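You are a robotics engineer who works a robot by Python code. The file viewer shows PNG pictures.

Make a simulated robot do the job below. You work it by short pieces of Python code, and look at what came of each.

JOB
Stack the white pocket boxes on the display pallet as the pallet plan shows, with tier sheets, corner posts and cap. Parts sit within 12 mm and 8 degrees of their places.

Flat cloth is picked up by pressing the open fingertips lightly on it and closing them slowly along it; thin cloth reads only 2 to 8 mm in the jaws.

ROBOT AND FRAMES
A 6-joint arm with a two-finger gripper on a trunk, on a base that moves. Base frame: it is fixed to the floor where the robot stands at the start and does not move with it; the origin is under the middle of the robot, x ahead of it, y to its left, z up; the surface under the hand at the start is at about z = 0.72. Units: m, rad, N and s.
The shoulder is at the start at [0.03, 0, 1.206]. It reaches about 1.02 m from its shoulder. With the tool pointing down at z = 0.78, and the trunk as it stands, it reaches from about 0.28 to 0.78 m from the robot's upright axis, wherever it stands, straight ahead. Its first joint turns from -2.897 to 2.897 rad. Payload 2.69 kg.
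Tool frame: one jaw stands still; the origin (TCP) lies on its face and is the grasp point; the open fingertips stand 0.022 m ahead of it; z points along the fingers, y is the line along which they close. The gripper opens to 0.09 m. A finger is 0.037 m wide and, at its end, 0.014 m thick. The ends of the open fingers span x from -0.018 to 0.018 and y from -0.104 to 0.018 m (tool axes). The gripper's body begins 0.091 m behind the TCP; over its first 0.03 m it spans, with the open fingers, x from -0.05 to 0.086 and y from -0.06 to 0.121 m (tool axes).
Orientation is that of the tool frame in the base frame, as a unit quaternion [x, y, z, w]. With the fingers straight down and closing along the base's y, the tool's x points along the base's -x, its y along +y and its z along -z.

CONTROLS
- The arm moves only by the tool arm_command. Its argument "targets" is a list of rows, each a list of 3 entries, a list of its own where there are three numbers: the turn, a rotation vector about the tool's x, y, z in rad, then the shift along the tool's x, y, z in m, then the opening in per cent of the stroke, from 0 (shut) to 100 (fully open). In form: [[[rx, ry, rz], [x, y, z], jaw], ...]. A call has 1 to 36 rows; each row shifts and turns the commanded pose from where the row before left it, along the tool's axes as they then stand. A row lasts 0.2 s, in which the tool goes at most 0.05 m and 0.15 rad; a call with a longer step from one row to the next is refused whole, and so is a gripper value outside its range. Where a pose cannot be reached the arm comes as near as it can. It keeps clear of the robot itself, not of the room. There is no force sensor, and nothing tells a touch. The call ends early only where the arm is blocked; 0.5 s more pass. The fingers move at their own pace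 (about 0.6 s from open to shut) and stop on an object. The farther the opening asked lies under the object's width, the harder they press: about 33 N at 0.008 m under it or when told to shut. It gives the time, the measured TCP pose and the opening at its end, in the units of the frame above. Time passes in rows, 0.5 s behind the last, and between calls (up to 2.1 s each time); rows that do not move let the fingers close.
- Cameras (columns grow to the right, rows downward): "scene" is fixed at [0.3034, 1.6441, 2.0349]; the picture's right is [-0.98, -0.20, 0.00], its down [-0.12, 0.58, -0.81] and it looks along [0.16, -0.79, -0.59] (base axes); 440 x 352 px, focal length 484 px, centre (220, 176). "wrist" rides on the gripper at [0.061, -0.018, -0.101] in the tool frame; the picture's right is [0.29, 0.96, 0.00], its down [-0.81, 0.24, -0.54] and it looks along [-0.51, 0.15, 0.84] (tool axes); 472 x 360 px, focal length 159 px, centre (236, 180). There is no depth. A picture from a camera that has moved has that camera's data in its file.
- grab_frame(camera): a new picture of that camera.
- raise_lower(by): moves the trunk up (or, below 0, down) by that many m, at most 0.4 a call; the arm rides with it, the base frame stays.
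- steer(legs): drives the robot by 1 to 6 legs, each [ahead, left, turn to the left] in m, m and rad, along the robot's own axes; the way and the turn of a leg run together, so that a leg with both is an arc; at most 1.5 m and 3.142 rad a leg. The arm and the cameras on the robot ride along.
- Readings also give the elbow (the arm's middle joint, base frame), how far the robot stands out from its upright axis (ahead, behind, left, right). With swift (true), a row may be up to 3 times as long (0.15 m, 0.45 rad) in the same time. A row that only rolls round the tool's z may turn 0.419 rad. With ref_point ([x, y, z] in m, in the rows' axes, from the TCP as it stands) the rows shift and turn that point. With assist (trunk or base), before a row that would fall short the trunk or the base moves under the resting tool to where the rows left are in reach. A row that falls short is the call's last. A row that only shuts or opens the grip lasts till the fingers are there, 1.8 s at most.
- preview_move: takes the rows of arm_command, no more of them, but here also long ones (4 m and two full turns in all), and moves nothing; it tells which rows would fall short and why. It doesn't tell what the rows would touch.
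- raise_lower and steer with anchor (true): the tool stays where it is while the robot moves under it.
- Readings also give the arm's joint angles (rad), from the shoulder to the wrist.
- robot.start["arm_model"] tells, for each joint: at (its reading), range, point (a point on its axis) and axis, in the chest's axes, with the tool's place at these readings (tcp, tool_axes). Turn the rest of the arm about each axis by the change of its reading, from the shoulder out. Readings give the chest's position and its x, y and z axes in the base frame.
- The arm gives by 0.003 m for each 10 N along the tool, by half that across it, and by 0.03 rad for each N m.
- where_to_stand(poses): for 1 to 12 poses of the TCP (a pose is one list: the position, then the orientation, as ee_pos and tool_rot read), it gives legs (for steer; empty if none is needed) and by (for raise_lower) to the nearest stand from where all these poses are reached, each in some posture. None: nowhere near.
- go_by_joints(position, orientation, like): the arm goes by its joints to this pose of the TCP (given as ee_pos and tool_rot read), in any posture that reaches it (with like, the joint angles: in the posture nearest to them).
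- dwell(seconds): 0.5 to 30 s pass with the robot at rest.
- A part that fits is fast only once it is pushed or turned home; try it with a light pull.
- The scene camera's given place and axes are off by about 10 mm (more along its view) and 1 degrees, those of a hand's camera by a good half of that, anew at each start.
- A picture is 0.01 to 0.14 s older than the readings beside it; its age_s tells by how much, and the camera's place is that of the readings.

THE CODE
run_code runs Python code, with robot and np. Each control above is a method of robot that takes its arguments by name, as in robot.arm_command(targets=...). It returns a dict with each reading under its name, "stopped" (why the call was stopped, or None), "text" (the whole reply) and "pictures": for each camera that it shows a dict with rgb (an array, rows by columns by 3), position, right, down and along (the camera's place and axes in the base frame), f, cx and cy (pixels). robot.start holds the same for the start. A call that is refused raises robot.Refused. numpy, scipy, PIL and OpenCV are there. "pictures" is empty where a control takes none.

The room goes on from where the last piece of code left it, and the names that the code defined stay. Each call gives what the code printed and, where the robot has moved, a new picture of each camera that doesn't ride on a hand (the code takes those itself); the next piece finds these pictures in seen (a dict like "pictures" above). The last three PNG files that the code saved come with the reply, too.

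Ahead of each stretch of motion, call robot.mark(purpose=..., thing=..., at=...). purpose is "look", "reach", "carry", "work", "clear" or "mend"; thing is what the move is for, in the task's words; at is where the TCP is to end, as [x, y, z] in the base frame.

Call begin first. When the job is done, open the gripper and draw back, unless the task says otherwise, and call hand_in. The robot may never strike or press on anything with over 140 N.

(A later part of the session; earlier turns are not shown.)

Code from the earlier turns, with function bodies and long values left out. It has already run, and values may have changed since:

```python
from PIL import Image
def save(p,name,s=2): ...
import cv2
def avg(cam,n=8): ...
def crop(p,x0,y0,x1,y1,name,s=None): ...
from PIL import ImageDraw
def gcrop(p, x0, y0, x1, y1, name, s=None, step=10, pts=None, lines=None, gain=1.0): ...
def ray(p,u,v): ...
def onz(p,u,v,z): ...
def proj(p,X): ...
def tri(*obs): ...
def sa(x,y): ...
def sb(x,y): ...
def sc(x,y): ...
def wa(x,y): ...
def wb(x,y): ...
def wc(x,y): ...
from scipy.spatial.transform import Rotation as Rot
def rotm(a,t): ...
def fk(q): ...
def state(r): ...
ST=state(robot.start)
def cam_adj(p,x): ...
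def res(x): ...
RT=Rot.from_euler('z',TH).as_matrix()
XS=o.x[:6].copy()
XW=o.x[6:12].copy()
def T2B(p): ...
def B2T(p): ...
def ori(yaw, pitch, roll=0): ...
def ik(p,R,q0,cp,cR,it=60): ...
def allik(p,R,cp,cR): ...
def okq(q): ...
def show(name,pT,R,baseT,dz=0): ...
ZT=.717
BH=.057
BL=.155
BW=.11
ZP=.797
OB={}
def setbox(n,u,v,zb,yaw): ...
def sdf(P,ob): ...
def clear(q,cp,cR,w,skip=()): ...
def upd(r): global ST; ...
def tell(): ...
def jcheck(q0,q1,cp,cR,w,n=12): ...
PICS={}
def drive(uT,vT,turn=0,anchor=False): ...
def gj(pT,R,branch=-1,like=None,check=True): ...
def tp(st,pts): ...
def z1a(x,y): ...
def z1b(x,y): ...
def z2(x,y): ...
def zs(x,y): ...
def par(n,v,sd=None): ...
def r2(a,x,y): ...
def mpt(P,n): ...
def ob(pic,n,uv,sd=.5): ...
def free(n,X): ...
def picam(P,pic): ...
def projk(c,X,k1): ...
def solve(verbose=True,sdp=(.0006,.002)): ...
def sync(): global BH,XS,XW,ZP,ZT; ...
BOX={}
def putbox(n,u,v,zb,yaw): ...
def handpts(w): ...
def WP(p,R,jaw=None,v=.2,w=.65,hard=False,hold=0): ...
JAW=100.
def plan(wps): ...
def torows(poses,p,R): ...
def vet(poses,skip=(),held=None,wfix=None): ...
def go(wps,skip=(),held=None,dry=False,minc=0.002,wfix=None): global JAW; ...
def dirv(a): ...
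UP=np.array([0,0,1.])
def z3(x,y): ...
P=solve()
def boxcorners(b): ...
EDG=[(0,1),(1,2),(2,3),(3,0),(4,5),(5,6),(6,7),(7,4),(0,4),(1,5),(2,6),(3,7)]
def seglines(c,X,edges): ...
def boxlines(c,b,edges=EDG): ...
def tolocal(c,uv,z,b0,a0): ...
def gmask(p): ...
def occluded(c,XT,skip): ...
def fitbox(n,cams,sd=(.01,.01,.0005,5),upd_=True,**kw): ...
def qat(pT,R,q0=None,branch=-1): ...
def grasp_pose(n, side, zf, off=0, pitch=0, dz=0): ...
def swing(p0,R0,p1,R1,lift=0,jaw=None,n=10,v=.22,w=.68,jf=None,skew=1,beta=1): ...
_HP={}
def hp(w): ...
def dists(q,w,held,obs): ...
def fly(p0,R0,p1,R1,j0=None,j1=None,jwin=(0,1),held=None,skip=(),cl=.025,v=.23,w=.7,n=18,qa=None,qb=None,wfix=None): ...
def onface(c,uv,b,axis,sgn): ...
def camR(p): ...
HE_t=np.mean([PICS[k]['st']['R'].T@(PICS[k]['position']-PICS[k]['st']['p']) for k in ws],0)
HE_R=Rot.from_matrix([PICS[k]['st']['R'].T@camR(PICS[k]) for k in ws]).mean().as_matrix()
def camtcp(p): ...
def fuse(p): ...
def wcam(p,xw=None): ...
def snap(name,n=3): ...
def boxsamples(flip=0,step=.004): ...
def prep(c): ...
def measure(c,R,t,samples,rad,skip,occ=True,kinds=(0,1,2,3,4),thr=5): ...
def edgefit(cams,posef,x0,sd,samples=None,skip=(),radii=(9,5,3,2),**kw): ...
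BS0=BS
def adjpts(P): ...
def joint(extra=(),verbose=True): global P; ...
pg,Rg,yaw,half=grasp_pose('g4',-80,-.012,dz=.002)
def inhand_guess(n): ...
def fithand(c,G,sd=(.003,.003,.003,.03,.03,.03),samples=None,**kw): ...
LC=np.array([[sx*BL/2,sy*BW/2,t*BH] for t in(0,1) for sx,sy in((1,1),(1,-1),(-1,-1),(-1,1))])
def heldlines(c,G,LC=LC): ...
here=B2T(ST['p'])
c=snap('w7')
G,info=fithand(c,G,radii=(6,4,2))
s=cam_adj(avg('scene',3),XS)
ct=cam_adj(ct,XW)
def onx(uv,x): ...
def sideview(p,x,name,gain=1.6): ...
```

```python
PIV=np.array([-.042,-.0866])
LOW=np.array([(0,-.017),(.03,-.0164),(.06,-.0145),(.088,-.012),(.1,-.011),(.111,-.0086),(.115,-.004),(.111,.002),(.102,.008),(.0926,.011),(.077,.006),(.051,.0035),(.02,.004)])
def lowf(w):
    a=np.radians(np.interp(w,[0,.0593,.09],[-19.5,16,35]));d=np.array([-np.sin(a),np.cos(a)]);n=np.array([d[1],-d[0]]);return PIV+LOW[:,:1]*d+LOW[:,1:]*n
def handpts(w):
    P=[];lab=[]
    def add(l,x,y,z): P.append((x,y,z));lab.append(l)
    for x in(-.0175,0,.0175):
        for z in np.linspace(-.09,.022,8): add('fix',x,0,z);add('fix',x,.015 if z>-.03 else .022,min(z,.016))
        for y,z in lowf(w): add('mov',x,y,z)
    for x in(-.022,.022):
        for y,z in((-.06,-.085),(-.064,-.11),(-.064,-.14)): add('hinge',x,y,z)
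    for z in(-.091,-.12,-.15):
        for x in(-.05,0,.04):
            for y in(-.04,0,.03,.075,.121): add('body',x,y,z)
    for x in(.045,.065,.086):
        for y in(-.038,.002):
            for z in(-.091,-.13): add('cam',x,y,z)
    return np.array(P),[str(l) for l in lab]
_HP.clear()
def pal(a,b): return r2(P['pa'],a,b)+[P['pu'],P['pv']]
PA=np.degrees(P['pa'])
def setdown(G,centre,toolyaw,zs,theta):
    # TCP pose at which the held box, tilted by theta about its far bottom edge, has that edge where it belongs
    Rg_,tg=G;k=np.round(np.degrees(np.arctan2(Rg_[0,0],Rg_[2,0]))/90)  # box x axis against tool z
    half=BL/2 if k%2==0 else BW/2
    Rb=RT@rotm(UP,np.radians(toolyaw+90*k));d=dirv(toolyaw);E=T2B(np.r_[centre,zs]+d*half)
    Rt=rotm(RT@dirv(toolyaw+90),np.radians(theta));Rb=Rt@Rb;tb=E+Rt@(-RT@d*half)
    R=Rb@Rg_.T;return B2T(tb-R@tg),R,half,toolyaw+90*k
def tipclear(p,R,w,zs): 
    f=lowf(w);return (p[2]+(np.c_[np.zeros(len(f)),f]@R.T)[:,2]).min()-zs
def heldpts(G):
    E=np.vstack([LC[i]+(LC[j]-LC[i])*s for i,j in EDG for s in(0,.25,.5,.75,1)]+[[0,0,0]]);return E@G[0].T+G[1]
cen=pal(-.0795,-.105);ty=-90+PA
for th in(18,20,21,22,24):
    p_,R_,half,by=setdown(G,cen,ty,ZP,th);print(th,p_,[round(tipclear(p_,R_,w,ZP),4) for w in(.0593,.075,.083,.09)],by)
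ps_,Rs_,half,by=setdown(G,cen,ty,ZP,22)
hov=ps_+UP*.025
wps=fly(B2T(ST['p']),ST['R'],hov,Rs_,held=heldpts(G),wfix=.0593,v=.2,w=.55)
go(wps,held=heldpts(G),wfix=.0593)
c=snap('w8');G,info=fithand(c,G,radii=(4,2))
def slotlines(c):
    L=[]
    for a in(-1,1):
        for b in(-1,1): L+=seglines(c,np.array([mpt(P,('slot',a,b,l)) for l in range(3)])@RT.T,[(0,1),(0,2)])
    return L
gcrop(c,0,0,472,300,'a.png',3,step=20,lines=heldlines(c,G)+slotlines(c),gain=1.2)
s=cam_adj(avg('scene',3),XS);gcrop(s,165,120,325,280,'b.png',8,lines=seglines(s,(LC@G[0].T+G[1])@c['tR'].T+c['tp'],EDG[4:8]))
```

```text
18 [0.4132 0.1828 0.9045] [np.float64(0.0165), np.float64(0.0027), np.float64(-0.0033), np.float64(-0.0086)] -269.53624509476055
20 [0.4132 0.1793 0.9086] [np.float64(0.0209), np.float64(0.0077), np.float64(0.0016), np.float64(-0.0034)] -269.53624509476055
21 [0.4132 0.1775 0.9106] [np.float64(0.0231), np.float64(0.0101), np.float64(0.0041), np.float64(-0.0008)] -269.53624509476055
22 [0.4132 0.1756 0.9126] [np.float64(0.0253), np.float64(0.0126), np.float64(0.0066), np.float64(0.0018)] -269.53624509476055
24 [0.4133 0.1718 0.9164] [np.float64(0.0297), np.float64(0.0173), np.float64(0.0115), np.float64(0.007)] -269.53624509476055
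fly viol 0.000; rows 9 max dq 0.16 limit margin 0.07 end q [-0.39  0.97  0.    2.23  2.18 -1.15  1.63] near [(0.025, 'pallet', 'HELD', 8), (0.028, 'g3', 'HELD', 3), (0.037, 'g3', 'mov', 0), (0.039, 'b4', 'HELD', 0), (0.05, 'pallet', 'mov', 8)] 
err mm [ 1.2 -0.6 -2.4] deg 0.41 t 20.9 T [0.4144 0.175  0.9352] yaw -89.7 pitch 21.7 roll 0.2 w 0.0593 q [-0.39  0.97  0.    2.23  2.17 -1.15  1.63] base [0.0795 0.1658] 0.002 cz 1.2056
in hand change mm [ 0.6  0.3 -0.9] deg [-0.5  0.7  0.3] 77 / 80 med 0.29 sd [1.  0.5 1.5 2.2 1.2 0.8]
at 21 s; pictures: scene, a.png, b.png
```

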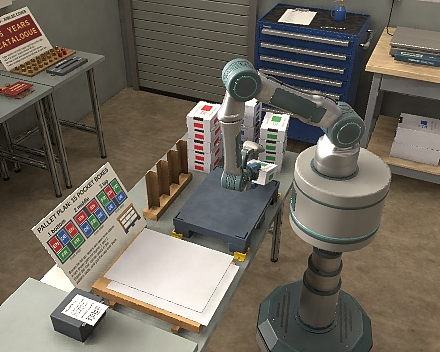

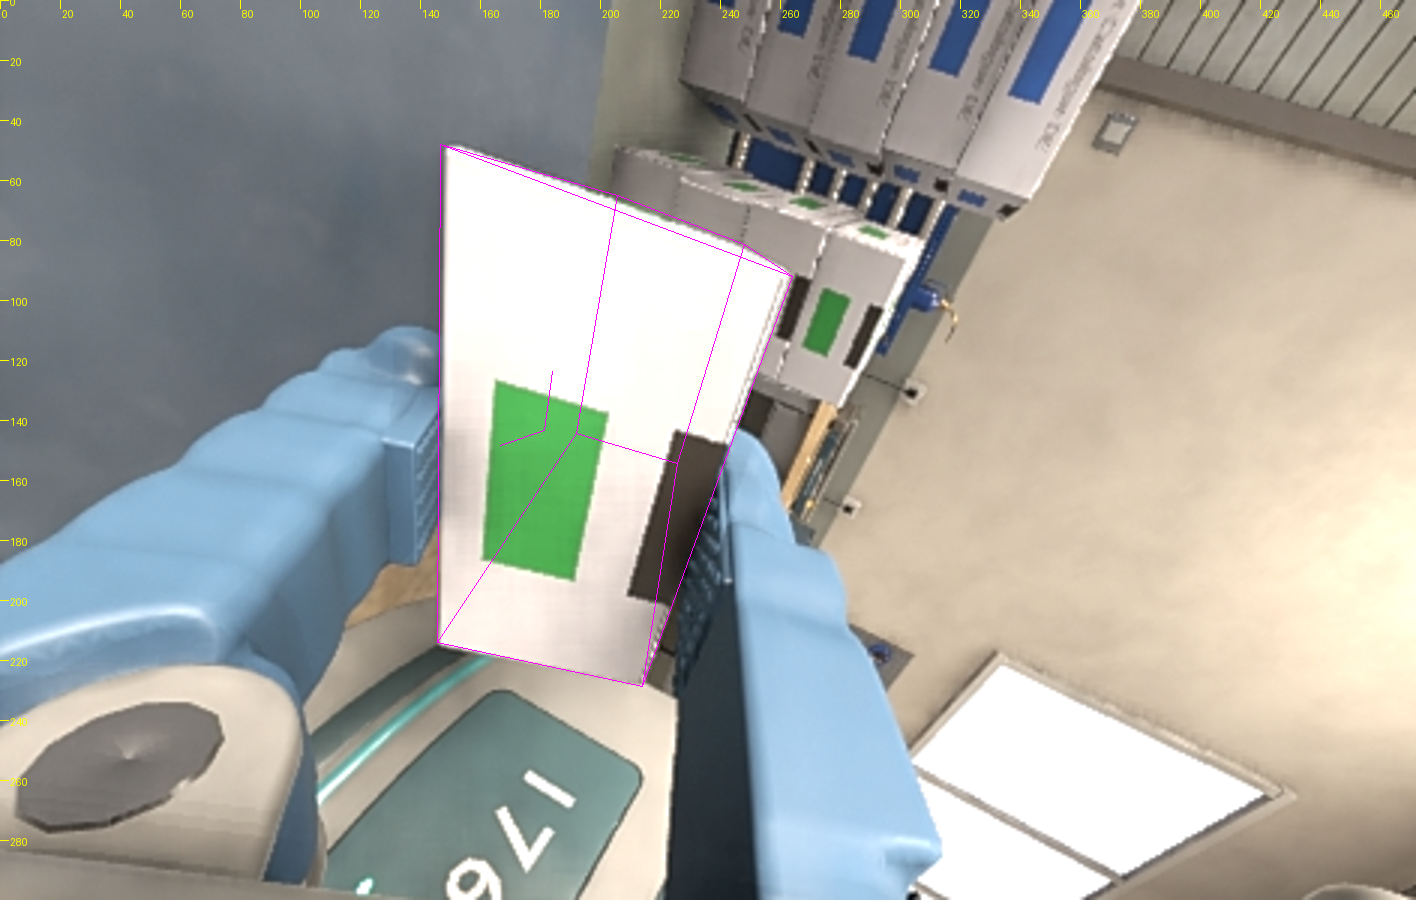

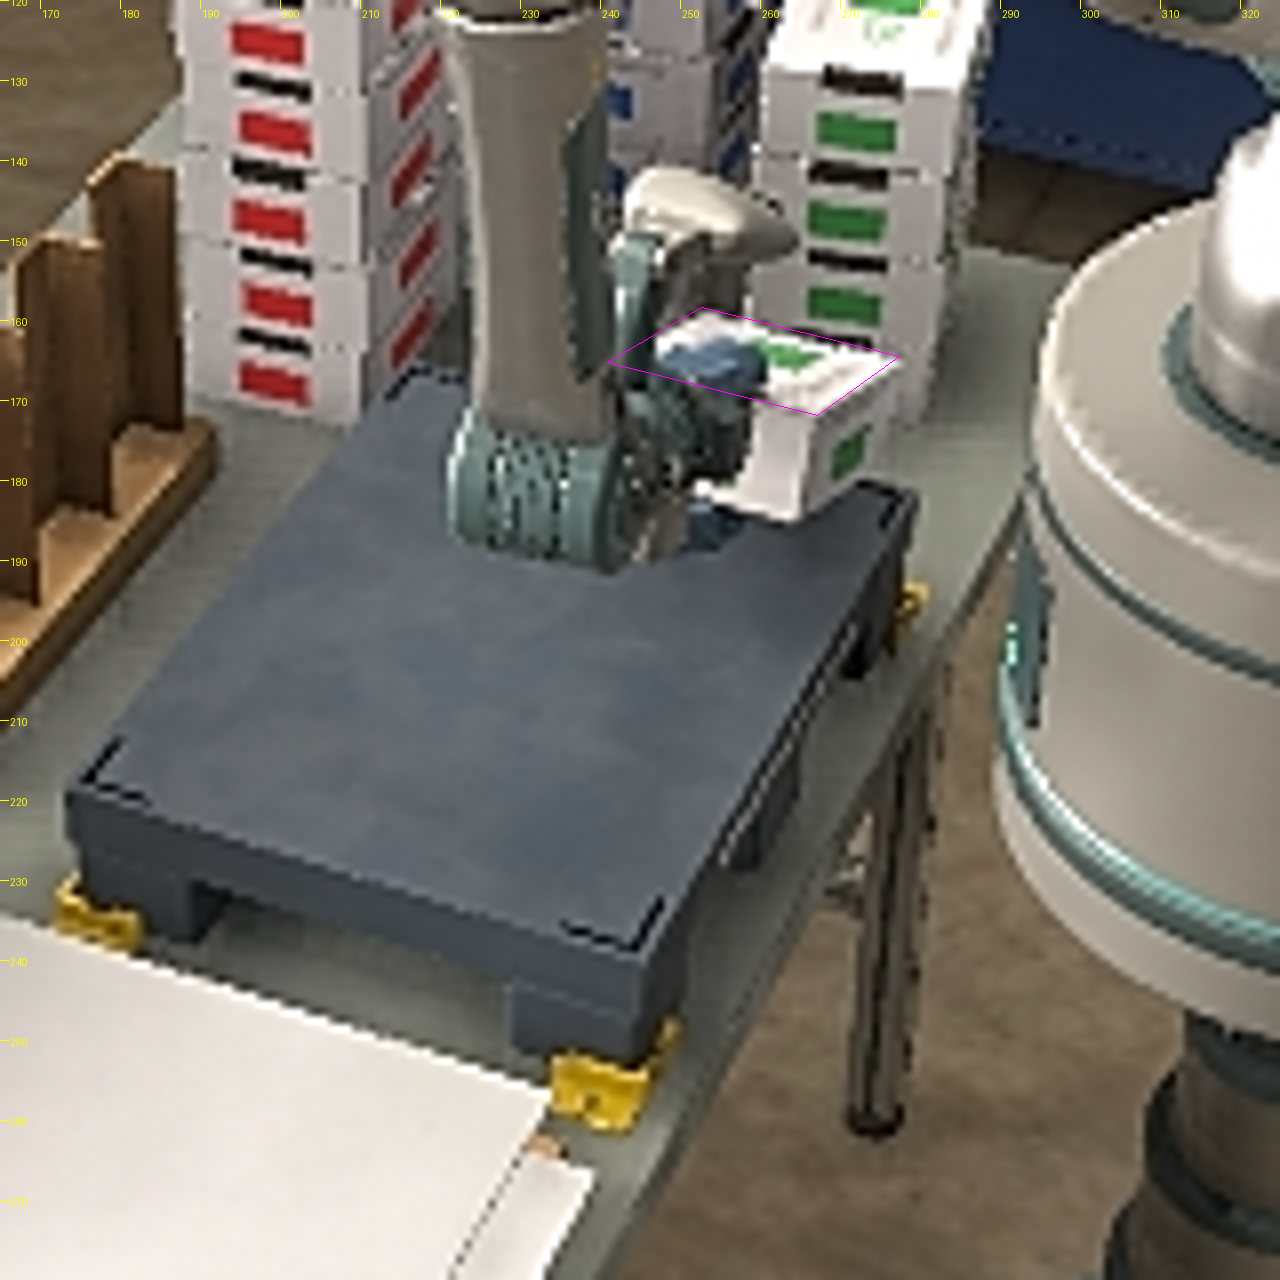

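```python
G=(np.array([[-0.0039,-1.,0.0036],[-0.0013,0.0036,1.],[-1.,0.0039,-0.0013]]),np.array([0.0007,-0.057,0.0667]))
G=(Rot.from_matrix(G[0]).as_matrix(),G[1])
ps_,Rs_,half,by=setdown(G,cen,ty,ZP+.0005,22)
robot.mark(purpose='carry',thing='green FR pocket box to layer 1, front right',at=T2B(ps_).tolist())
go([WP(ps_,Rs_,0,v=.05,hard=True),WP(ps_,Rs_,72,hard=True),WP(ps_,Rs_,82,hard=True),WP(ps_,Rs_,92,hard=True)],wfix=.083)
c=snap('w9')
def tiltpose(centre,by,ty,zs,th,half):
    d=dirv(ty);E=T2B(np.r_[centre,zs]+d*half);Rt=rotm(RT@dirv(ty+90),np.radians(th));return Rt@RT@rotm(UP,np.radians(by)),E+Rt@(-RT@d*half)
def pf(x,ci): return tiltpose(x[:2],by+x[2],ty+x[2],ZP+x[4],x[3],half)
best=None
for th in(0,3,6,9,12):
    x,info=edgefit([c],pf,[*cen,0,th,0],[.005,.005,2,3,.003],occ=False,radii=(9,6,3,2));print(th,x,info['inl'],info['n'],info['med'])
    if best is None or info['inl']>best[1]: best=(x,info['inl'])
R_,t_=pf(best[0],0);print(cen)
gcrop(c,0,0,472,300,'a.png',3,step=20,lines=seglines(c,LC@R_.T+t_,EDG)+slotlines(c),gain=1.1)
s=cam_adj(avg('scene',3),XS);gcrop(s,215,140,295,220,'b.png',12)
```

```text
rows 7 max dq 0.02 limit margin 0.35 end q [-0.39  1.04  0.    2.2   2.16 -1.13  1.65] near [(0.007, 'pallet', 'mov', 3), (0.093, 'self', 'body', 3), (0.094, 'table', 'mov', 3), (0.19, 'cap', 'wrist', 3)] 
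err mm [0.5 1.5 0.1] deg 0.31 t 23.2 T [0.4137 0.1771 0.9132] yaw -89.8 pitch 22.4 roll 0.2 w 0.0833 q [-0.39  1.03  0.    2.21  2.16 -1.13  1.66] base [0.0796 0.1658] 0.002 cz 1.2056
0 [ 0.4163  0.1336  0.8118 -0.7352  0.0025] 74 76 0.13
3 [ 0.4135  0.1247  0.4337 -0.0036 -0.0007] 135 137 0.09
6 [ 0.4135  0.1247  0.4322 -0.0056 -0.0007] 135 137 0.09
9 [0.4288 0.1426 0.7217 9.1295 0.0028] 56 74 0.28
12 [ 0.4145  0.1337  0.4916 11.8764  0.0002] 33 39 0.28
[0.4141 0.1409]
at 23 s; pictures: scene, a.png, b.png
```

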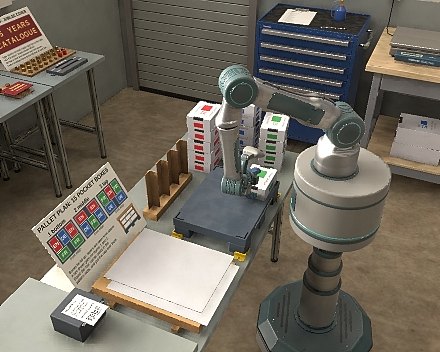

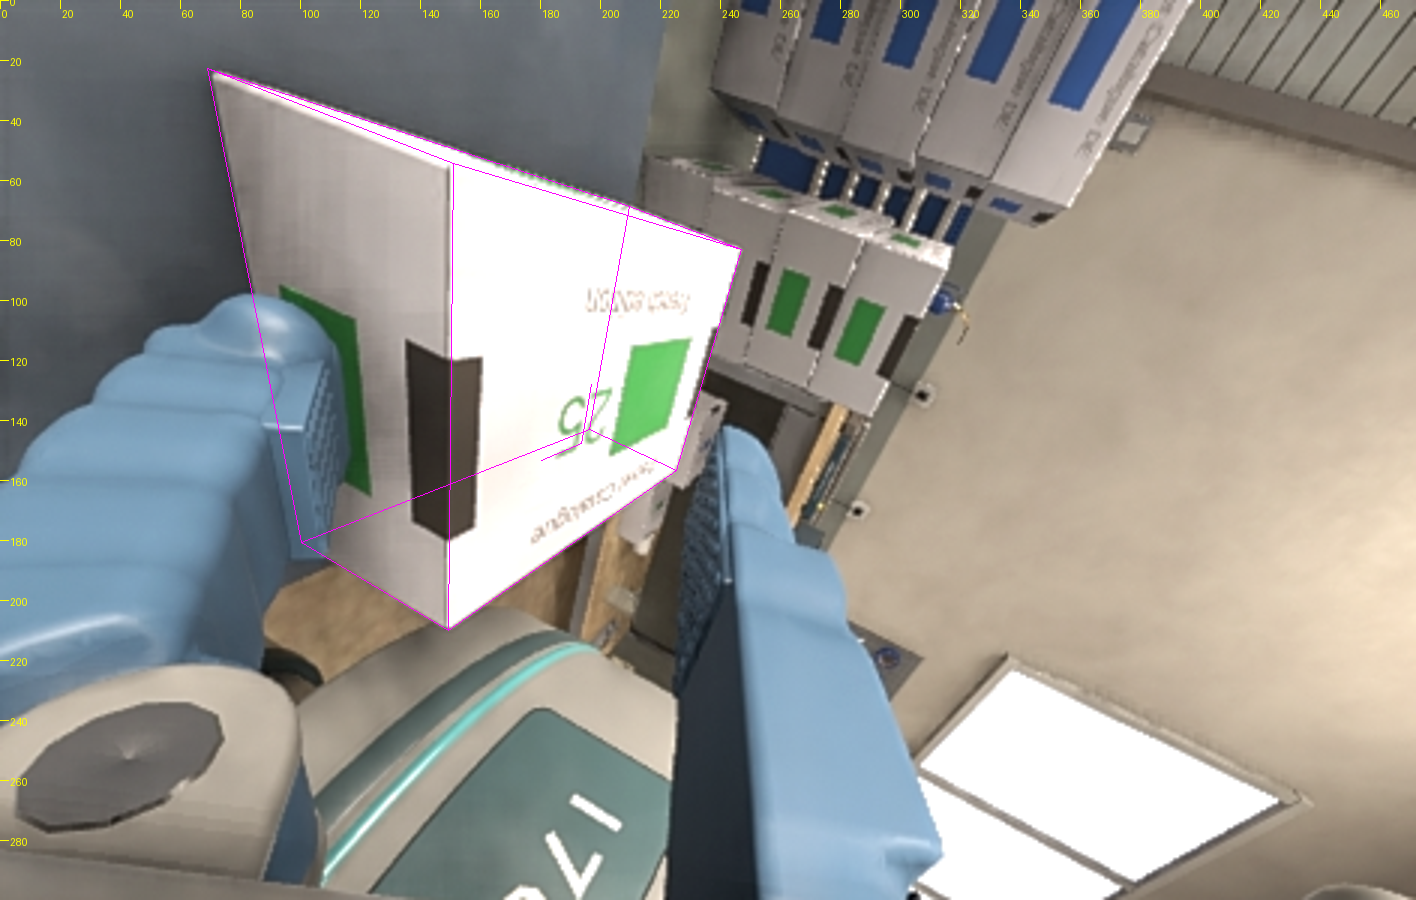

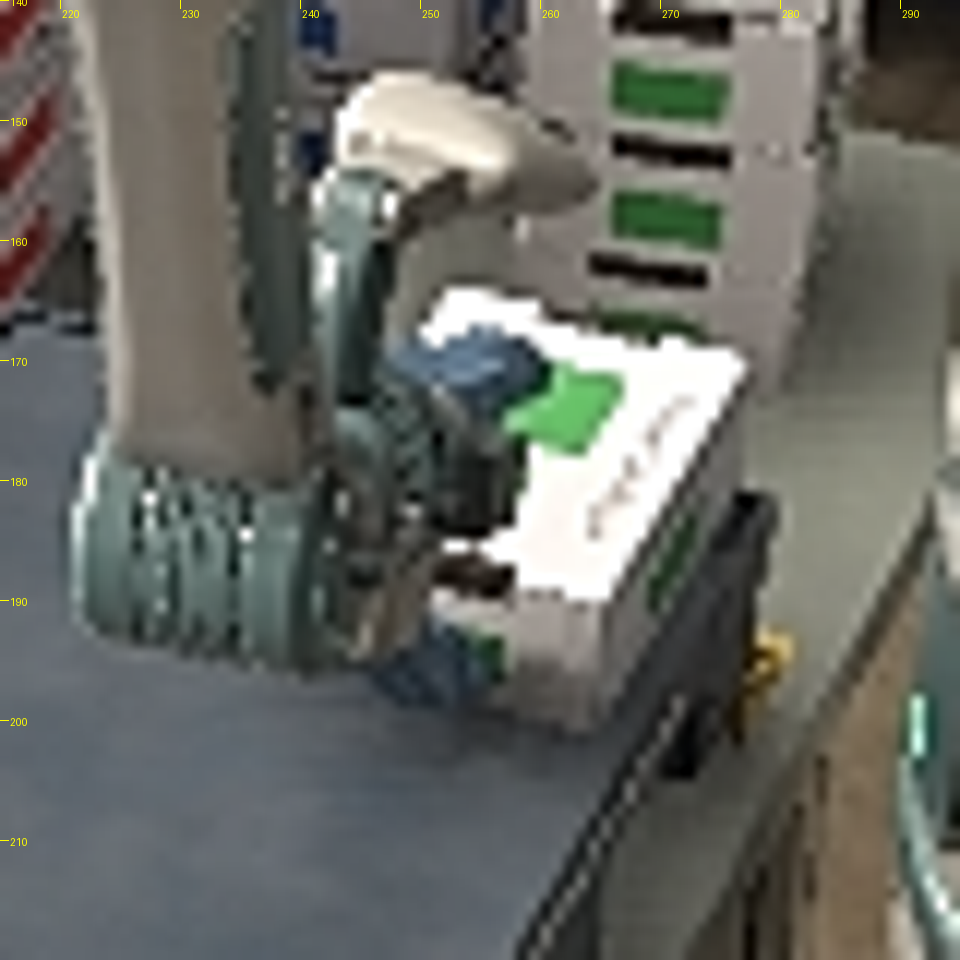

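```python
def norm180(a): return (a+180)%360-180
putbox('L1fr',best[0][0],best[0][1],ZP,norm180(by+best[0][2]));del BOX['g4'];print(BOX['L1fr'])
ZP=.805
def hookposes(n,ddeg,dist,toolside,pitch=55,foff=.005,gap=.013,xc=.0145):
    # push box n along heading ddeg (snapped to its axes) with the side of the shut fingers
    b=BOX[n];k=np.round((ddeg-b[3])/90);a=b[3]+90*k;half=BL/2 if k%2==0 else BW/2
    d=dirv(a);ty=a+90*np.sign(norm180(toolside-a));f=dirv(ty);top=np.r_[b[:2],b[2]+BH]
    p0=top-d*(half+.0175+gap)+f*foff-UP*.005;p1=top-d*(half+xc-dist)+f*foff-UP*.005
    return p0,p1,ori(ty,pitch),d
def hookwps(p0,p1,R): return [WP(p0,R,0,v=.13),WP(p0+(p1-p0)*.1,R,0,v=.06),WP(p1,R,0,v=.07)]
tgt=pal(-.0795,-.105);dist=tgt[1]-BOX['L1fr'][1];print(dist)
h0,h1,Rh,d=hookposes('L1fr',90,dist,0,pitch=65)
here=B2T(ST['p']);pa_=here+np.array([0,.012,.015])
robot.mark(purpose='mend',thing='green FR pocket box at front right: slide back 16 mm',at=T2B(h1).tolist())
wps=[WP(pa_,ST['R'],92,v=.1)]+fly(pa_,ST['R'],h0+UP*.04,Rh,92,0,(.1,.6))+hookwps(h0,h1,Rh)
poses=plan(wps);vet(poses[:-3]);vet(poses,skip=('L1fr',));print(robot.preview_move(targets=torows(poses,ST['p'],ST['R']))['text'])
```

```text
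[ 0.4135  0.1247  0.8056 90.8974]
0.016163680775535802
fly viol 0.000; rows 17 max dq 0.24 limit margin -0.04 end q [ 0.89  0.83  0.    2.58 -0.43 -0.67  1.31] near [(0.007, 'L1fr', 'mov', 0), (0.015, 'pallet', 'mov', 0), (0.037, 'self', 'wrist', 16), (0.067, 'g3', 'body', 12), (0.071, 'g2', 'mov', 12)] BAD [(14, [0.86, 0.72, 0.0, 2.57, -0.42, -0.58, 1.37], np.float64(0.0)), (15, [0.89, 0.75, 0.0, 2.6, -0.47, -0.62, 1.34], np.float64(0.0)), (16, [0.89, 0.83, 0.0, 2.58, -0.43, -0.67, 1.31], np.float64(0.0))]
rows 20 max dq 0.24 limit margin -0.05 end q [ 0.79  0.86  0.    2.62 -0.34 -0.74  1.3 ] near [(0.015, 'pallet', 'mov', 0), (0.021, 'self', 'wrist', 19), (0.067, 'g3', 'body', 12), (0.071, 'g2', 'mov', 12), (0.072, 'r4', 'body', 11)] BAD [(14, [0.86, 0.72, 0.0, 2.57, -0.42, -0.58, 1.37], np.float64(0.0)), (15, [0.89, 0.75, 0.0, 2.6, -0.47, -0.62, 1.34], np.float64(0.0)), (16, [0.89, 0.83, 0.0, 2.58, -0.43, -0.67, 1.31], np.float64(0.0))]
would fall short: row 15, 16, 20 (row 15: joint 3 at its end (1 is at the shoulder); short by 0.007 m and 0.017 rad; the last pose is in reach with the trunk moved by 0.05 m; with assist the robot looks for a place from which the rows are in reach)
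at 23 s; pictures: scene
```

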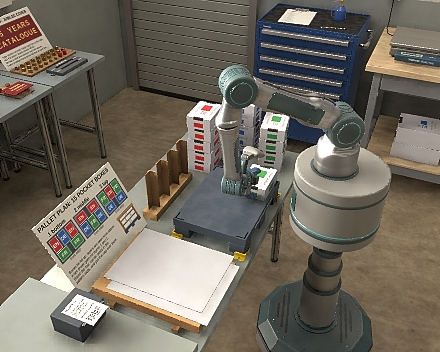

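```python
h0,h1,Rh,d=hookposes('L1fr',90,dist,0,pitch=76,foff=.004)
wps=[WP(pa_,ST['R'],92,v=.1)]+fly(pa_,ST['R'],h0+UP*.035,Rh,92,0,(.1,.6))+hookwps(h0,h1,Rh)
poses=plan(wps);vet(poses[:-3]);tx=robot.preview_move(targets=torows(poses,ST['p'],ST['R']))['text'];print(tx)
if tx.startswith('every'):
    go(wps,skip=('L1fr',))
    c=snap('w10');b=BOX['L1fr'].copy();b[:2]+=d[:2]*dist;putbox('L1fr',*b);fitbox('L1fr',[c],sd=(.004,.004,.001,2),radii=(12,7,4,2));print(tgt)
    gcrop(c,0,0,472,300,'a.png',3,step=20,lines=boxlines(c,BOX['L1fr'])+slotlines(c),gain=1.1)
```

```text
fly viol 0.000; rows 17 max dq 0.24 limit margin 0.04 end q [ 0.8   0.76  0.    2.51 -0.38 -0.36  1.37] near [(0.007, 'L1fr', 'mov', 0), (0.015, 'pallet', 'mov', 0), (0.076, 'self', 'wrist', 16), (0.086, 'g3', 'body', 16), (0.097, 'g2', 'fix', 13)] 
every row is in reach
rows 20 max dq 0.24 limit margin 0.02 end q [ 0.71  0.79  0.    2.55 -0.28 -0.42  1.35] near [(0.015, 'pallet', 'mov', 0), (0.061, 'self', 'wrist', 19), (0.086, 'g3', 'body', 16), (0.097, 'g2', 'fix', 13), (0.102, 'table', 'mov', 0)] 
err mm [-0.5  0.1 -0.3] deg 0.27 t 28.1 T [0.4183 0.0491 0.8574] yaw 0.6 pitch 76.3 roll -0.4 w 0.0 q [ 0.71  0.78  0.    2.55 -0.27 -0.42  1.34] base [0.0795 0.1658] 0.002 cz 1.2054
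L1fr [ 0.4142  0.1445  0.8043 90.8518] change [ 1.   3.6 -1.4 -0. ] 57 / 59 med 0.1 sd [0.4 0.4 0.5 0.5]
[0.4141 0.1409]
at 28 s; pictures: scene, a.png
```

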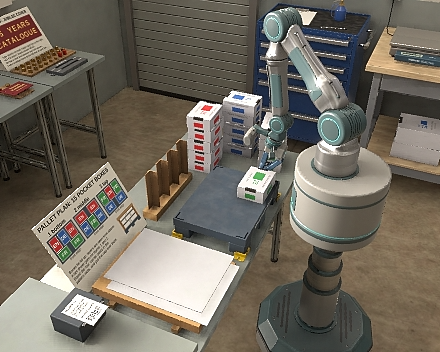

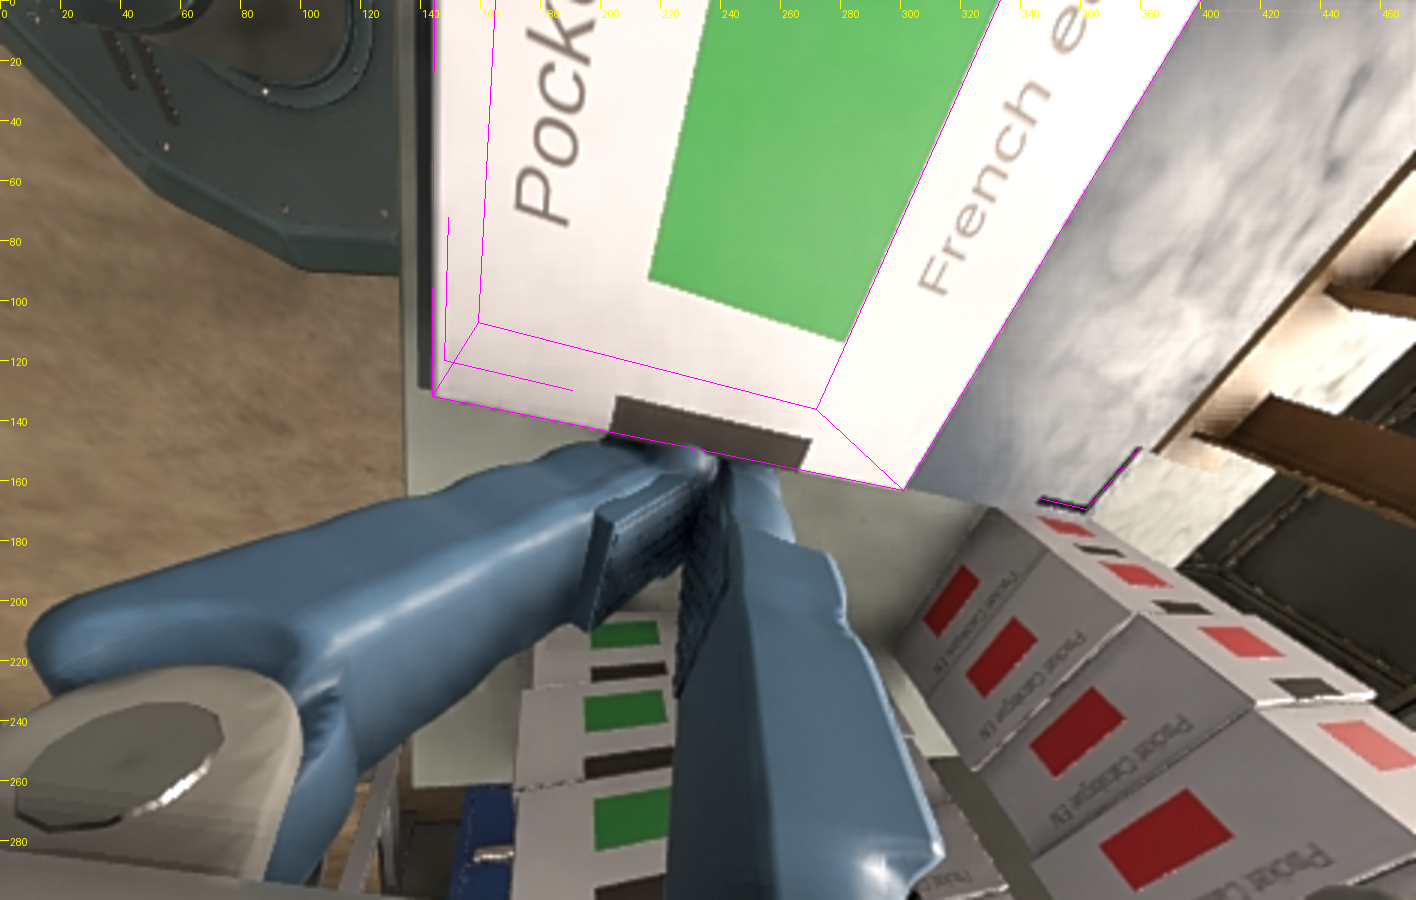

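```python
NP=[11]
def look(tag=None):
    k='w%d'%NP[0];NP[0]+=1;c=snap(k);c['name']=k;return c
def view(c,names=(),extra=(),fn='a.png',gain=1.1):
    gcrop(c,0,0,472,300,fn,2,step=20,lines=sum([boxlines(c,BOX[n]) for n in names],[])+list(extra),gain=gain)
def sview(fn='b.png',box=(135,75,330,290),s_=4,names=()):
    s=cam_adj(avg('scene',3),XS);gcrop(s,*box,fn,s_,step=20,lines=sum([boxlines(s,BOX[n],EDG[4:8]) for n in names],[]));return s
def overhang(n,below,ddeg):
    b=BOX[n];k=np.round((ddeg-b[3])/90);a=b[3]+90*k;half=BL/2 if k%2==0 else BW/2;d=dirv(a)
    face=np.r_[b[:2],0]+d*half;bb=BOX[below];k2=np.round((a-bb[3])/90);d2=dirv(bb[3]+90*k2);h2=BL/2 if k2%2==0 else BW/2
    return ((face-np.r_[bb[:2],0])@d2-h2)/(d@d2)
def runit(wps,skip=(),held=None,ntail=0,nhead=0,wfix=None,minc=.002,dry=False):
    poses=plan(wps);print('free part:',end=' ');ok,cc=vet(poses[:len(poses)-ntail],held=held,wfix=wfix)
    tx=robot.preview_move(targets=torows(poses,ST['p'],ST['R'])[:36])['text']
    if not tx.startswith('every') or dry: print(tx);assert dry;return
    return go(wps,skip=skip,held=held,wfix=wfix,minc=minc)
def do_hook(n,ddeg,over,toolside,thing,pitch=55,first=None,foff=.006,jwin=(.1,.6),dry=False,skip=()):
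    below=n[0]+str(int(n[1])-1);dist=over-overhang(n,below,ddeg)
    h0,h1,R,d=hookposes(n,ddeg,dist,toolside,pitch,foff,xc=.017)
    robot.mark(purpose='reach',thing=thing+': slide it out to overhang',at=T2B(h1).tolist())
    first=first or [];ps=B2T(first[-1]['p']) if first else B2T(ST['p']);Rs=first[-1]['R'] if first else ST['R'];j0=first[-1]['jaw'] if first else JAW
    runit(first+fly(ps,Rs,h0+UP*.04,R,j0,0,jwin)+hookwps(h0,h1,R),skip=(n,)+tuple(skip),ntail=6,dry=dry)
    if dry: return
    c=look();b=BOX[n].copy();b[:2]+=d[:2]*dist;putbox(n,*b);fitbox(n,[c],sd=(.004,.004,.0007,4),radii=(14,8,4,2));print('overhang',overhang(n,below,ddeg));view(c,[n,below]);return d
here=B2T(ST['p'])
HD=do_hook('g3',90,.043,0,'second green FR pocket box',first=[WP(here+np.array([0,-.007,.02]),ST['R'],0,v=.12)],skip=('L1fr',))
```

```text
fly viol 0.001; free part: rows 12 max dq 0.26 limit margin 0.02 end q [ 1.36  0.81  0.    1.77 -2.08 -0.68  2.52] near [(0.005, 'L1fr', 'fix', 0), (0.013, 'g3', 'mov', 11), (0.022, 'b4', 'fix', 7), (0.038, 'pallet', 'mov', 0), (0.051, 'b3', 'mov', 7)] 
rows 18 max dq 0.26 limit margin 0.02 end q [ 1.33  0.78  0.    1.96 -1.86 -0.61  2.28] near [(0.022, 'b4', 'fix', 7), (0.027, 'g2', 'mov', 14), (0.038, 'pallet', 'mov', 0), (0.051, 'b3', 'mov', 7), (0.067, 'self', 'wrist', 0)] 
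err mm [-1.5 -0.9  1.4] deg 0.24 t 32.0 T [ 0.472  -0.2413  0.9435] yaw 9.9 pitch 54.8 roll -0.2 w 0.0 q [ 1.33  0.77  0.    1.97 -1.85 -0.61  2.27] base [0.0795 0.1658] 0.002 cz 1.2052
g3 [  0.4506  -0.1482   0.8903 100.3731] change [-0.2  0.3  0.2  0.2] 55 / 55 med 0.1 sd [0.6 0.4 0.4 0.5]
overhang 0.04333222138218261
at 32 s; pictures: scene, a.png
```

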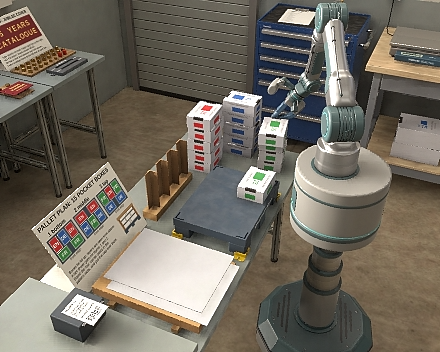

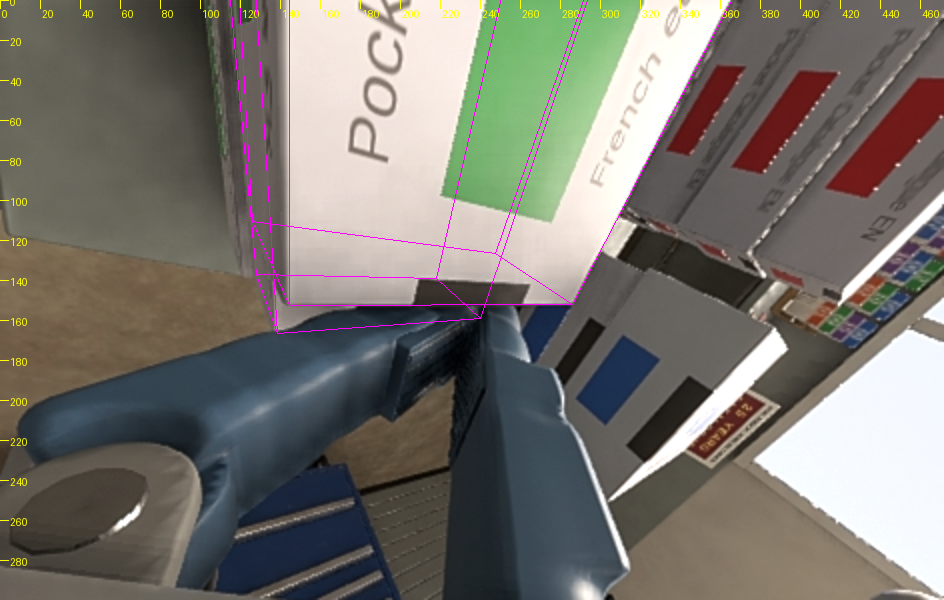

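```python
def do_grasp(n,side,thing,zf=-.012,off=0,back=.05,jaw=88,first=None,jwin=(.55,.95),dry=False,pitch=0,dz=.002,cl=.025):
    global G,GN
    pg,Rg,yaw,half=grasp_pose(n,side,zf,off,pitch,dz=dz);d=dirv(yaw);pre=pg-d*back+UP*.006
    robot.mark(purpose='reach',thing=thing,at=T2B(pg).tolist())
    first=first or [];ps=B2T(first[-1]['p']) if first else B2T(ST['p']);Rs=first[-1]['R'] if first else ST['R'];j0=first[-1]['jaw'] if first else JAW
    wps=first+fly(ps,Rs,pre,Rg,j0,jaw,jwin,cl=cl)+[WP(pg-d*.012+UP*.005,Rg,jaw,v=.1),WP(pg,Rg,jaw,v=.06,hard=True)]
    poses=plan(wps);ok,cc=vet(poses[len(first)+1:]);tx=robot.preview_move(targets=torows(poses,ST['p'],ST['R'])[:36])['text']
    if dry or not tx.startswith('every') or not ok or cc<.001: print(tx,'NOT RUN');assert dry;return
    rows=torows(poses,ST['p'],ST['R'])+[[[0,0,0],[0,0,0],0]];exec_rows(rows)
    c=look();print('T',B2T(ST['p']),'aim',pg,'w',ST['w']);G=inhand_guess(n);G,_=fithand(c,G,sd=(.003,.003,.003,.01,.03,.01),radii=(6,4,2));GN=n;print(G[1]);view(c,extra=heldlines(c,G))
    del OB[n];del BOX[n]
def exec_rows(rows):
    global JAW
    k=int(np.ceil(len(rows)/36));n=int(np.ceil(len(rows)/k))
    for i in range(0,len(rows),n):
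        r=upd(robot.arm_command(targets=rows[i:i+n]));JAW=rows[i:i+n][-1][2]
        if r['stopped']: print(r['text']);raise RuntimeError('stopped')
    tell()
def unhook(d): return [WP(B2T(ST['p'])-d*.006+UP*.02,ST['R'],0,v=.12)]
do_grasp('g3',-80,'second green FR pocket box',first=unhook(HD))
```

```text
fly viol 0.000; rows 19 max dq 0.26 limit margin 0.09 end q [ 0.32  1.21  0.    2.31  1.33 -1.67  1.94] near [(0.002, 'g3', 'fix', 18), (0.018, 'g2', 'mov', 18), (0.023, 'b4', 'fix', 2), (0.026, 'L1fr', 'hinge', 18), (0.026, 'g1', 'mov', 18)] 
t 37.5 T [ 0.4409 -0.0831  0.9489] yaw -79.5 pitch 0.1 roll -0.3 w 0.0603 q [ 0.33  1.22  0.    2.33  1.32 -1.68  1.95] base [0.0795 0.1658] 0.002 cz 1.206
T [ 0.44   -0.0826  0.9485] aim [ 0.4388 -0.0838  0.9494] w 0.0603
in hand change mm [-3.3  1.1 -3.7] deg [ 0.1  3.7 -0.3] 86 / 95 med 0.2 sd [0.5 0.3 1.  1.4 1.2 0.7]
[-0.0005 -0.0572  0.0627]
at 38 s; pictures: scene, a.png
```

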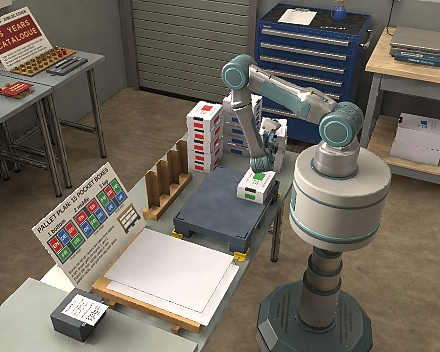

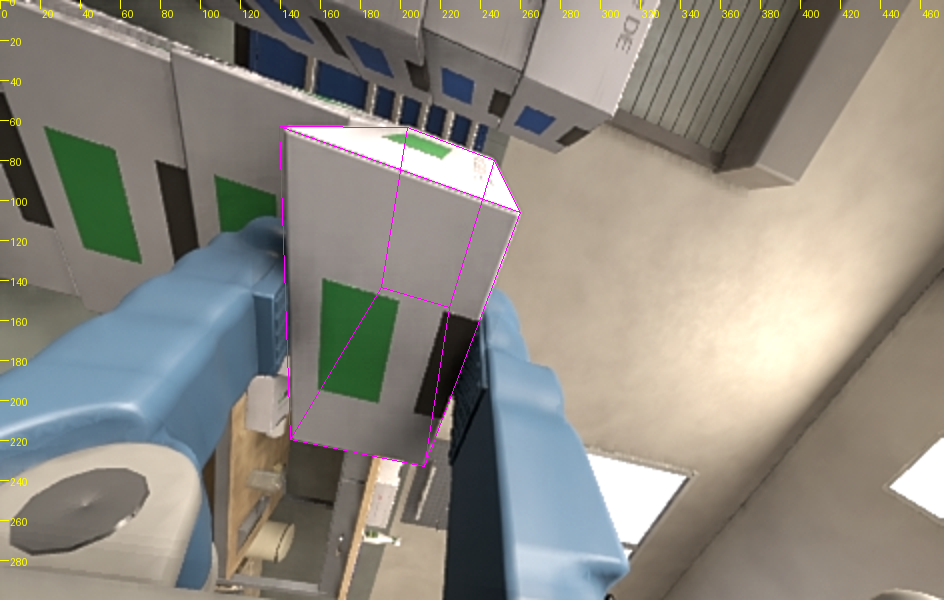

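```python
def tipfront(R,w,d):
    f=lowf(w);return (np.c_[np.zeros(len(f)),f]@R.T@(RT@d)).max()
p9=PICS['w9'];d9=dirv(-90+PA);DEL=(np.array([.4135,.1247,0])-d9*BL/2-B2T(p9['tp']))@d9-tipfront(p9['tR'],.0833,d9);print('delta',DEL)
def do_place(name,centre,toolyaw,zs,thing,theta=22,wo=.083,first=None,hover=.03,dry=False,cl=.025,skip=(),stop_hover=False,short=0,minc=.0):
    global LASTP
    ps_,Rs_,half,by=setdown(G,centre,toolyaw,zs+.0005,theta);d=dirv(toolyaw)
    sh=(np.r_[centre,0]-d*half-ps_)@d-tipfront(Rs_,wo,d)-DEL-short;ps_=ps_+d*sh
    print('set short by %.4f, tip clear %.4f'%(-sh,tipclear(ps_,Rs_,wo,zs)))
    robot.mark(purpose='carry',thing=thing,at=T2B(ps_).tolist());H=heldpts(G)
    if first is None: first=[WP(B2T(ST['p'])+UP*.02-B2T(ST['R'][:,2])*.008,ST['R'],0,v=.12)]
    ps=B2T(first[-1]['p']) if first else B2T(ST['p']);Rs=first[-1]['R'] if first else ST['R']
    wps=first+fly(ps,Rs,ps_+UP*hover,Rs_,0,held=H,wfix=.06,v=.22,w=.6,cl=cl)+[WP(ps_+UP*.01,Rs_,0,v=.1),WP(ps_,Rs_,0,v=.05,hard=True)]
    poses=plan(wps);ok,cc=vet(poses[len(first):],held=H,wfix=.06,skip=skip);tx=robot.preview_move(targets=torows(poses,ST['p'],ST['R'])[:36])['text']
    print('open:',clear(qat(ps_,Rs_),ST['cp'],ST['cR'],wo)[:3])
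    if dry or not tx.startswith('every') or not ok or cc<minc: print(tx,'NOT RUN');assert dry;return
    jo=wo/.0009;Z=[0,0,0]
    exec_rows(torows(poses,ST['p'],ST['R'])+[[Z,Z,0]]+[[Z,Z,float(j)] for j in np.linspace(72,jo,3)])
    c=look();putbox(name,*(centre-d[:2]*short),zs,norm180(by));best=None
    def pf(x,ci): return tiltpose(x[:2],by+x[2],toolyaw+x[2],zs+x[4],x[3],half)
    for th,ds in((0,0),(0,.008),(0,-.008),(5,-.005),(9,-.01)):
        x,info=edgefit([c],pf,[*(centre+d[:2]*(ds-short)),0,th,0],[.005,.005,3,3,.002],skip=(name,),radii=(9,6,3,2))
        if best is None or info['inl']>best[1]['inl']: best=(x,info)
    x,info=best;putbox(name,x[0],x[1],zs,norm180(by+x[2]))
    print(name,'off target mm',np.round((x[:2]-centre)*1000,1),'yaw %.1f tilt %.1f dz %.4f'%tuple(x[2:]),info['inl'],info['n'],info['med'],'| past tip %.4f'%((np.r_[x[:2],0]-d*half-B2T(ST['p']))@d-tipfront(ST['R'],ST['w'],d)))
    R_,t_=pf(x,0);view(c,extra=seglines(c,LC@R_.T+t_,EDG)+slotlines(c));LASTP=d
do_place('L1fl',pal(-.0795,.106),-90+PA,ZP,'green FR pocket box to layer 1, front left');sview(names=['L1fl','L1fr'])
```

```text
delta 0.0017556532195546828
set short by 0.0212, tip clear 0.0056
fly viol 0.000; rows 15 max dq 0.14 limit margin 0.22 end q [-0.71  1.15  0.    1.65  2.62 -1.49  1.36] near [(-0.0, 'pallet', 'HELD', 14), (0.016, 'L1fr', 'HELD', 10), (0.023, 'pallet', 'mov', 14), (0.026, 'L1fr', 'mov', 4), (0.028, 'b4', 'HELD', 0)] 
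open: [(0.005, 'pallet', 'mov'), (0.068, 'cap', 'mov'), (0.091, 'table', 'mov')]
t 42.9 T [0.4186 0.4056 0.9111] yaw -93.0 pitch 22.2 roll -1.3 w 0.0837 q [-0.71  1.13  0.    1.66  2.62 -1.48  1.37] base [0.0795 0.1658] 0.002 cz 1.2061
L1fl off target mm [1.4 2.1] yaw -1.1 tilt -0.1 dz 0.0001 134 140 0.11 | past tip 0.0025
at 43 s; pictures: scene, a.png, b.png
```

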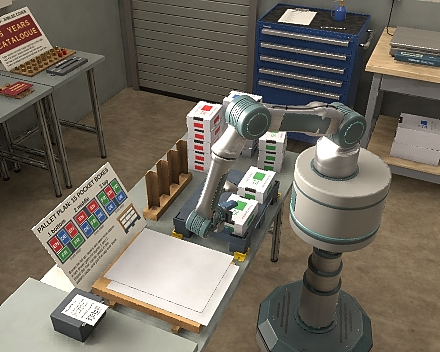

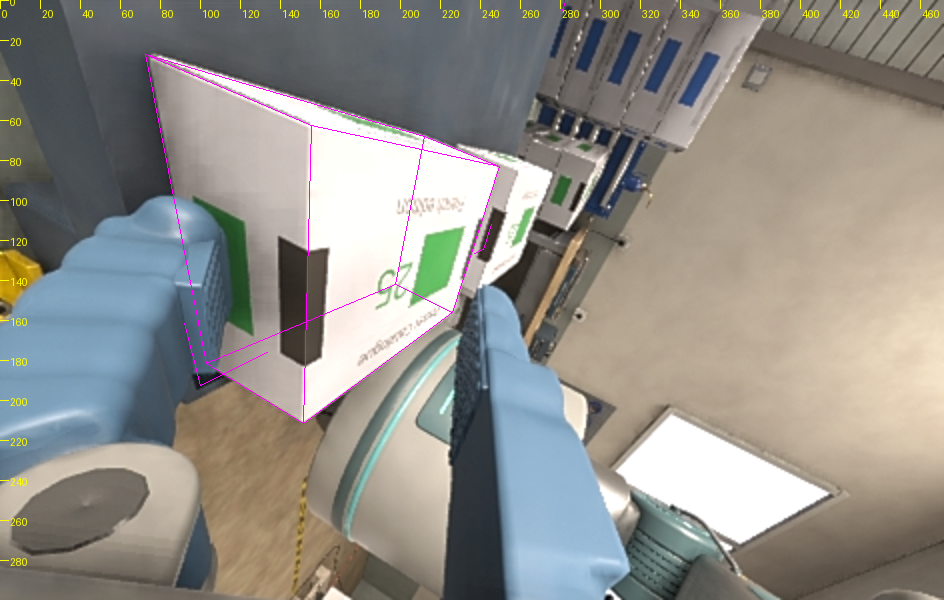

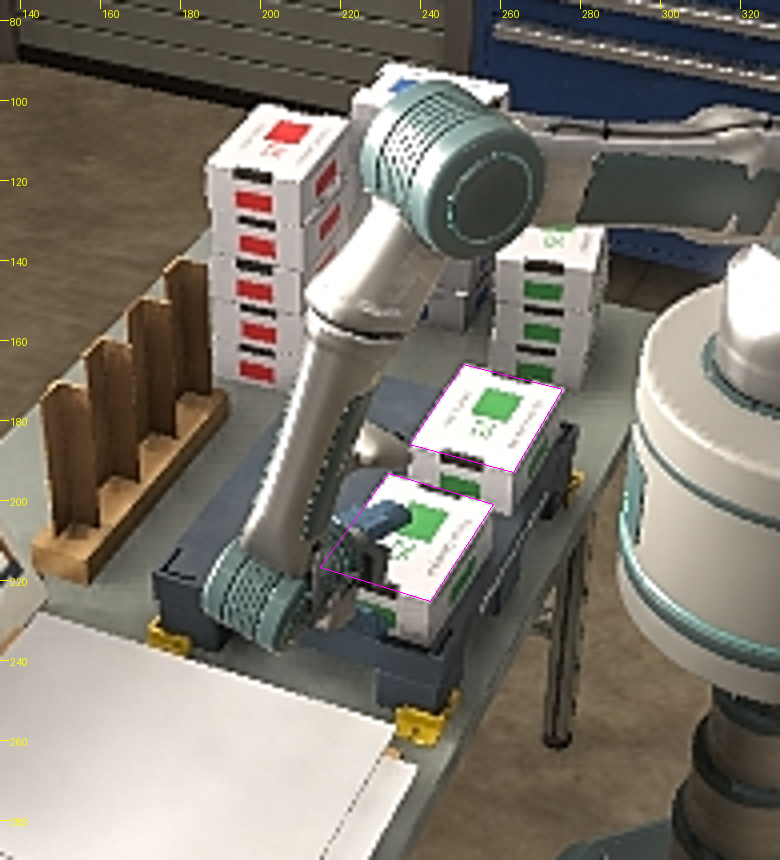

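```python
def unhook(d): return [WP(B2T(ST['p'])-d*.008+UP*.012,ST['R'],0,v=.1),WP(B2T(ST['p'])-d*.012+UP*.035,ST['R'],0,v=.18)]
def unplace(): return [WP(B2T(ST['p'])-LASTP*.014+UP*.02,ST['R'],JAW,v=.14)]
HD=do_hook('r4',180,.038,-90,'top red EN pocket box',pitch=52,first=unplace())
```

```text
fly viol 0.000; free part: rows 17 max dq 0.09 limit margin 0.24 end q [ 0.36  1.06  0.    1.03  2.38 -1.07  0.21] near [(0.009, 'L1fl', 'mov', 0), (0.012, 'r4', 'mov', 16), (0.015, 'pallet', 'mov', 0), (0.061, 'sign', 'wrist', 8), (0.062, 'r3', 'mov', 16)] 
rows 23 max dq 0.09 limit margin 0.24 end q [ 0.38  0.97  0.    1.32  2.28 -0.91  0.37] near [(0.009, 'L1fl', 'mov', 0), (0.015, 'pallet', 'mov', 0), (0.028, 'r3', 'mov', 19), (0.061, 'sign', 'wrist', 8), (0.068, 'cap', 'mov', 0)] 
err mm [-2.1 -5.   2.9] deg 0.53 t 47.9 T [ 0.7746 -0.0667  1.0021] yaw -86.8 pitch 51.5 roll 0.1 w 0.0 q [ 0.38  0.95  0.    1.34  2.26 -0.91  0.39] base [0.0796 0.1658] 0.002 cz 1.206
r4 [ 0.7069 -0.062   0.9493 94.6796] change [ 2.5 -2.1  2.1  1.3] 40 / 44 med 0.27 sd [1.8 1.  1.4 1.1]
overhang 0.035627591116470646
at 48 s; pictures: scene, a.png
```

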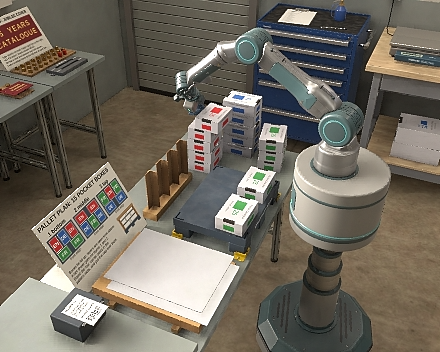

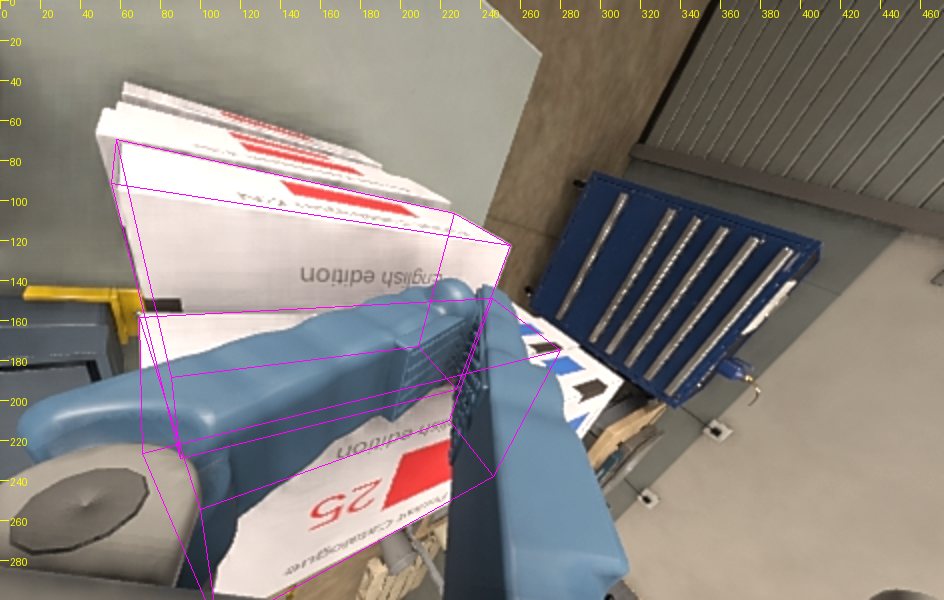

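```python
def H4(p,R): T=np.eye(4);T[:3,:3]=R;T[:3,3]=p;return T
LOG=[];CUM=[np.eye(4)]
_ac=robot.arm_command
def arm_logged(targets,**kw):
    r=_ac(targets=targets,**kw)
    for rv,sh,j in targets: CUM[0]=CUM[0]@H4(sh,Rot.from_rotvec(rv).as_matrix())
    return r
def exec_rows(rows):
    global JAW
    k=int(np.ceil(len(rows)/36));n=int(np.ceil(len(rows)/k))
    for i in range(0,len(rows),n):
        r=upd(arm_logged(rows[i:i+n]));JAW=rows[i:i+n][-1][2]
        if r['stopped']: print(r['text']);raise RuntimeError('stopped')
    tell()
def go(wps,skip=(),held=None,dry=False,minc=0.002,wfix=None):
    poses=plan(wps);ok,c=vet(poses,skip,held,wfix)
    if dry: return poses
    assert ok and c>=minc,'not run'
    exec_rows(torows(poses,ST['p'],ST['R']));print('err mm',np.round(RT.T@(ST['p']-poses[-1][0])*1000,1))
def look(tag=None):
    k='w%d'%NP[0];NP[0]+=1;c=snap(k);c['name']=k;LOG.append((CUM[0].copy(),H4(ST['p'],ST['R']),k));return c
LOG.append((CUM[0].copy(),H4(ST['p'],ST['R']),'w14'))
c=wcam(PICS['w14']);s=cam_adj(avg('scene',4),XS)
fitbox('r4',[s],sd=(.004,.004,.0003,3),upd_=False,radii=(2,2));fitbox('r3',[c,s],sd=(.004,.004,.0003,3),upd_=False,radii=(4,2))
b=BOX['r4'].copy();b[2]=ZT+4*BH;putbox('r4',*b);fitbox('r4',[c,s],sd=(.004,.004,.0003,3),radii=(4,2));print(overhang('r4','r3',180))
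```

```text
r4 [ 0.6997 -0.0539  0.9492 89.8028] change [-7.2  8.1 -0.  -4.9] 293 / 293 med 0.05 sd [2.  3.1 0.9 2. ]
r3 [ 0.7419 -0.0607  0.89   92.8201] change [-0.6 -1.  -0.1  0.1] 281 / 295 med 0.14 sd [0.3 0.6 0.8 0.5]
r4 [ 0.7006 -0.0574  0.9472 89.6037] change [-6.3  4.6  0.1 -5.1] 332 / 332 med 0.05 sd [1.2 1.1 0.5 1.1]
0.041684385761926186
at 48 s; pictures: none, as the robot has not moved
```

```python
view(c,['r4']);sview(box=(170,75,270,150),s_=9,names=['r4'])
do_grasp('r4',0,'top red EN pocket box',zf=-.010,first=unhook(HD),dry=True)
```

```text
fly viol 0.000; rows 16 max dq 0.35 limit margin 0.07 end q [ 0.88  1.02  0.    2.18 -0.64 -1.62  1.53] near [(0.002, 'r4', 'fix', 15), (0.018, 'r3', 'mov', 15), (0.027, 'r2', 'mov', 15), (0.06, 'g2', 'hinge', 15), (0.084, 'self', 'wrist', 9)] 
every row is in reach NOT RUN
at 48 s; pictures: scene, a.png, b.png
```

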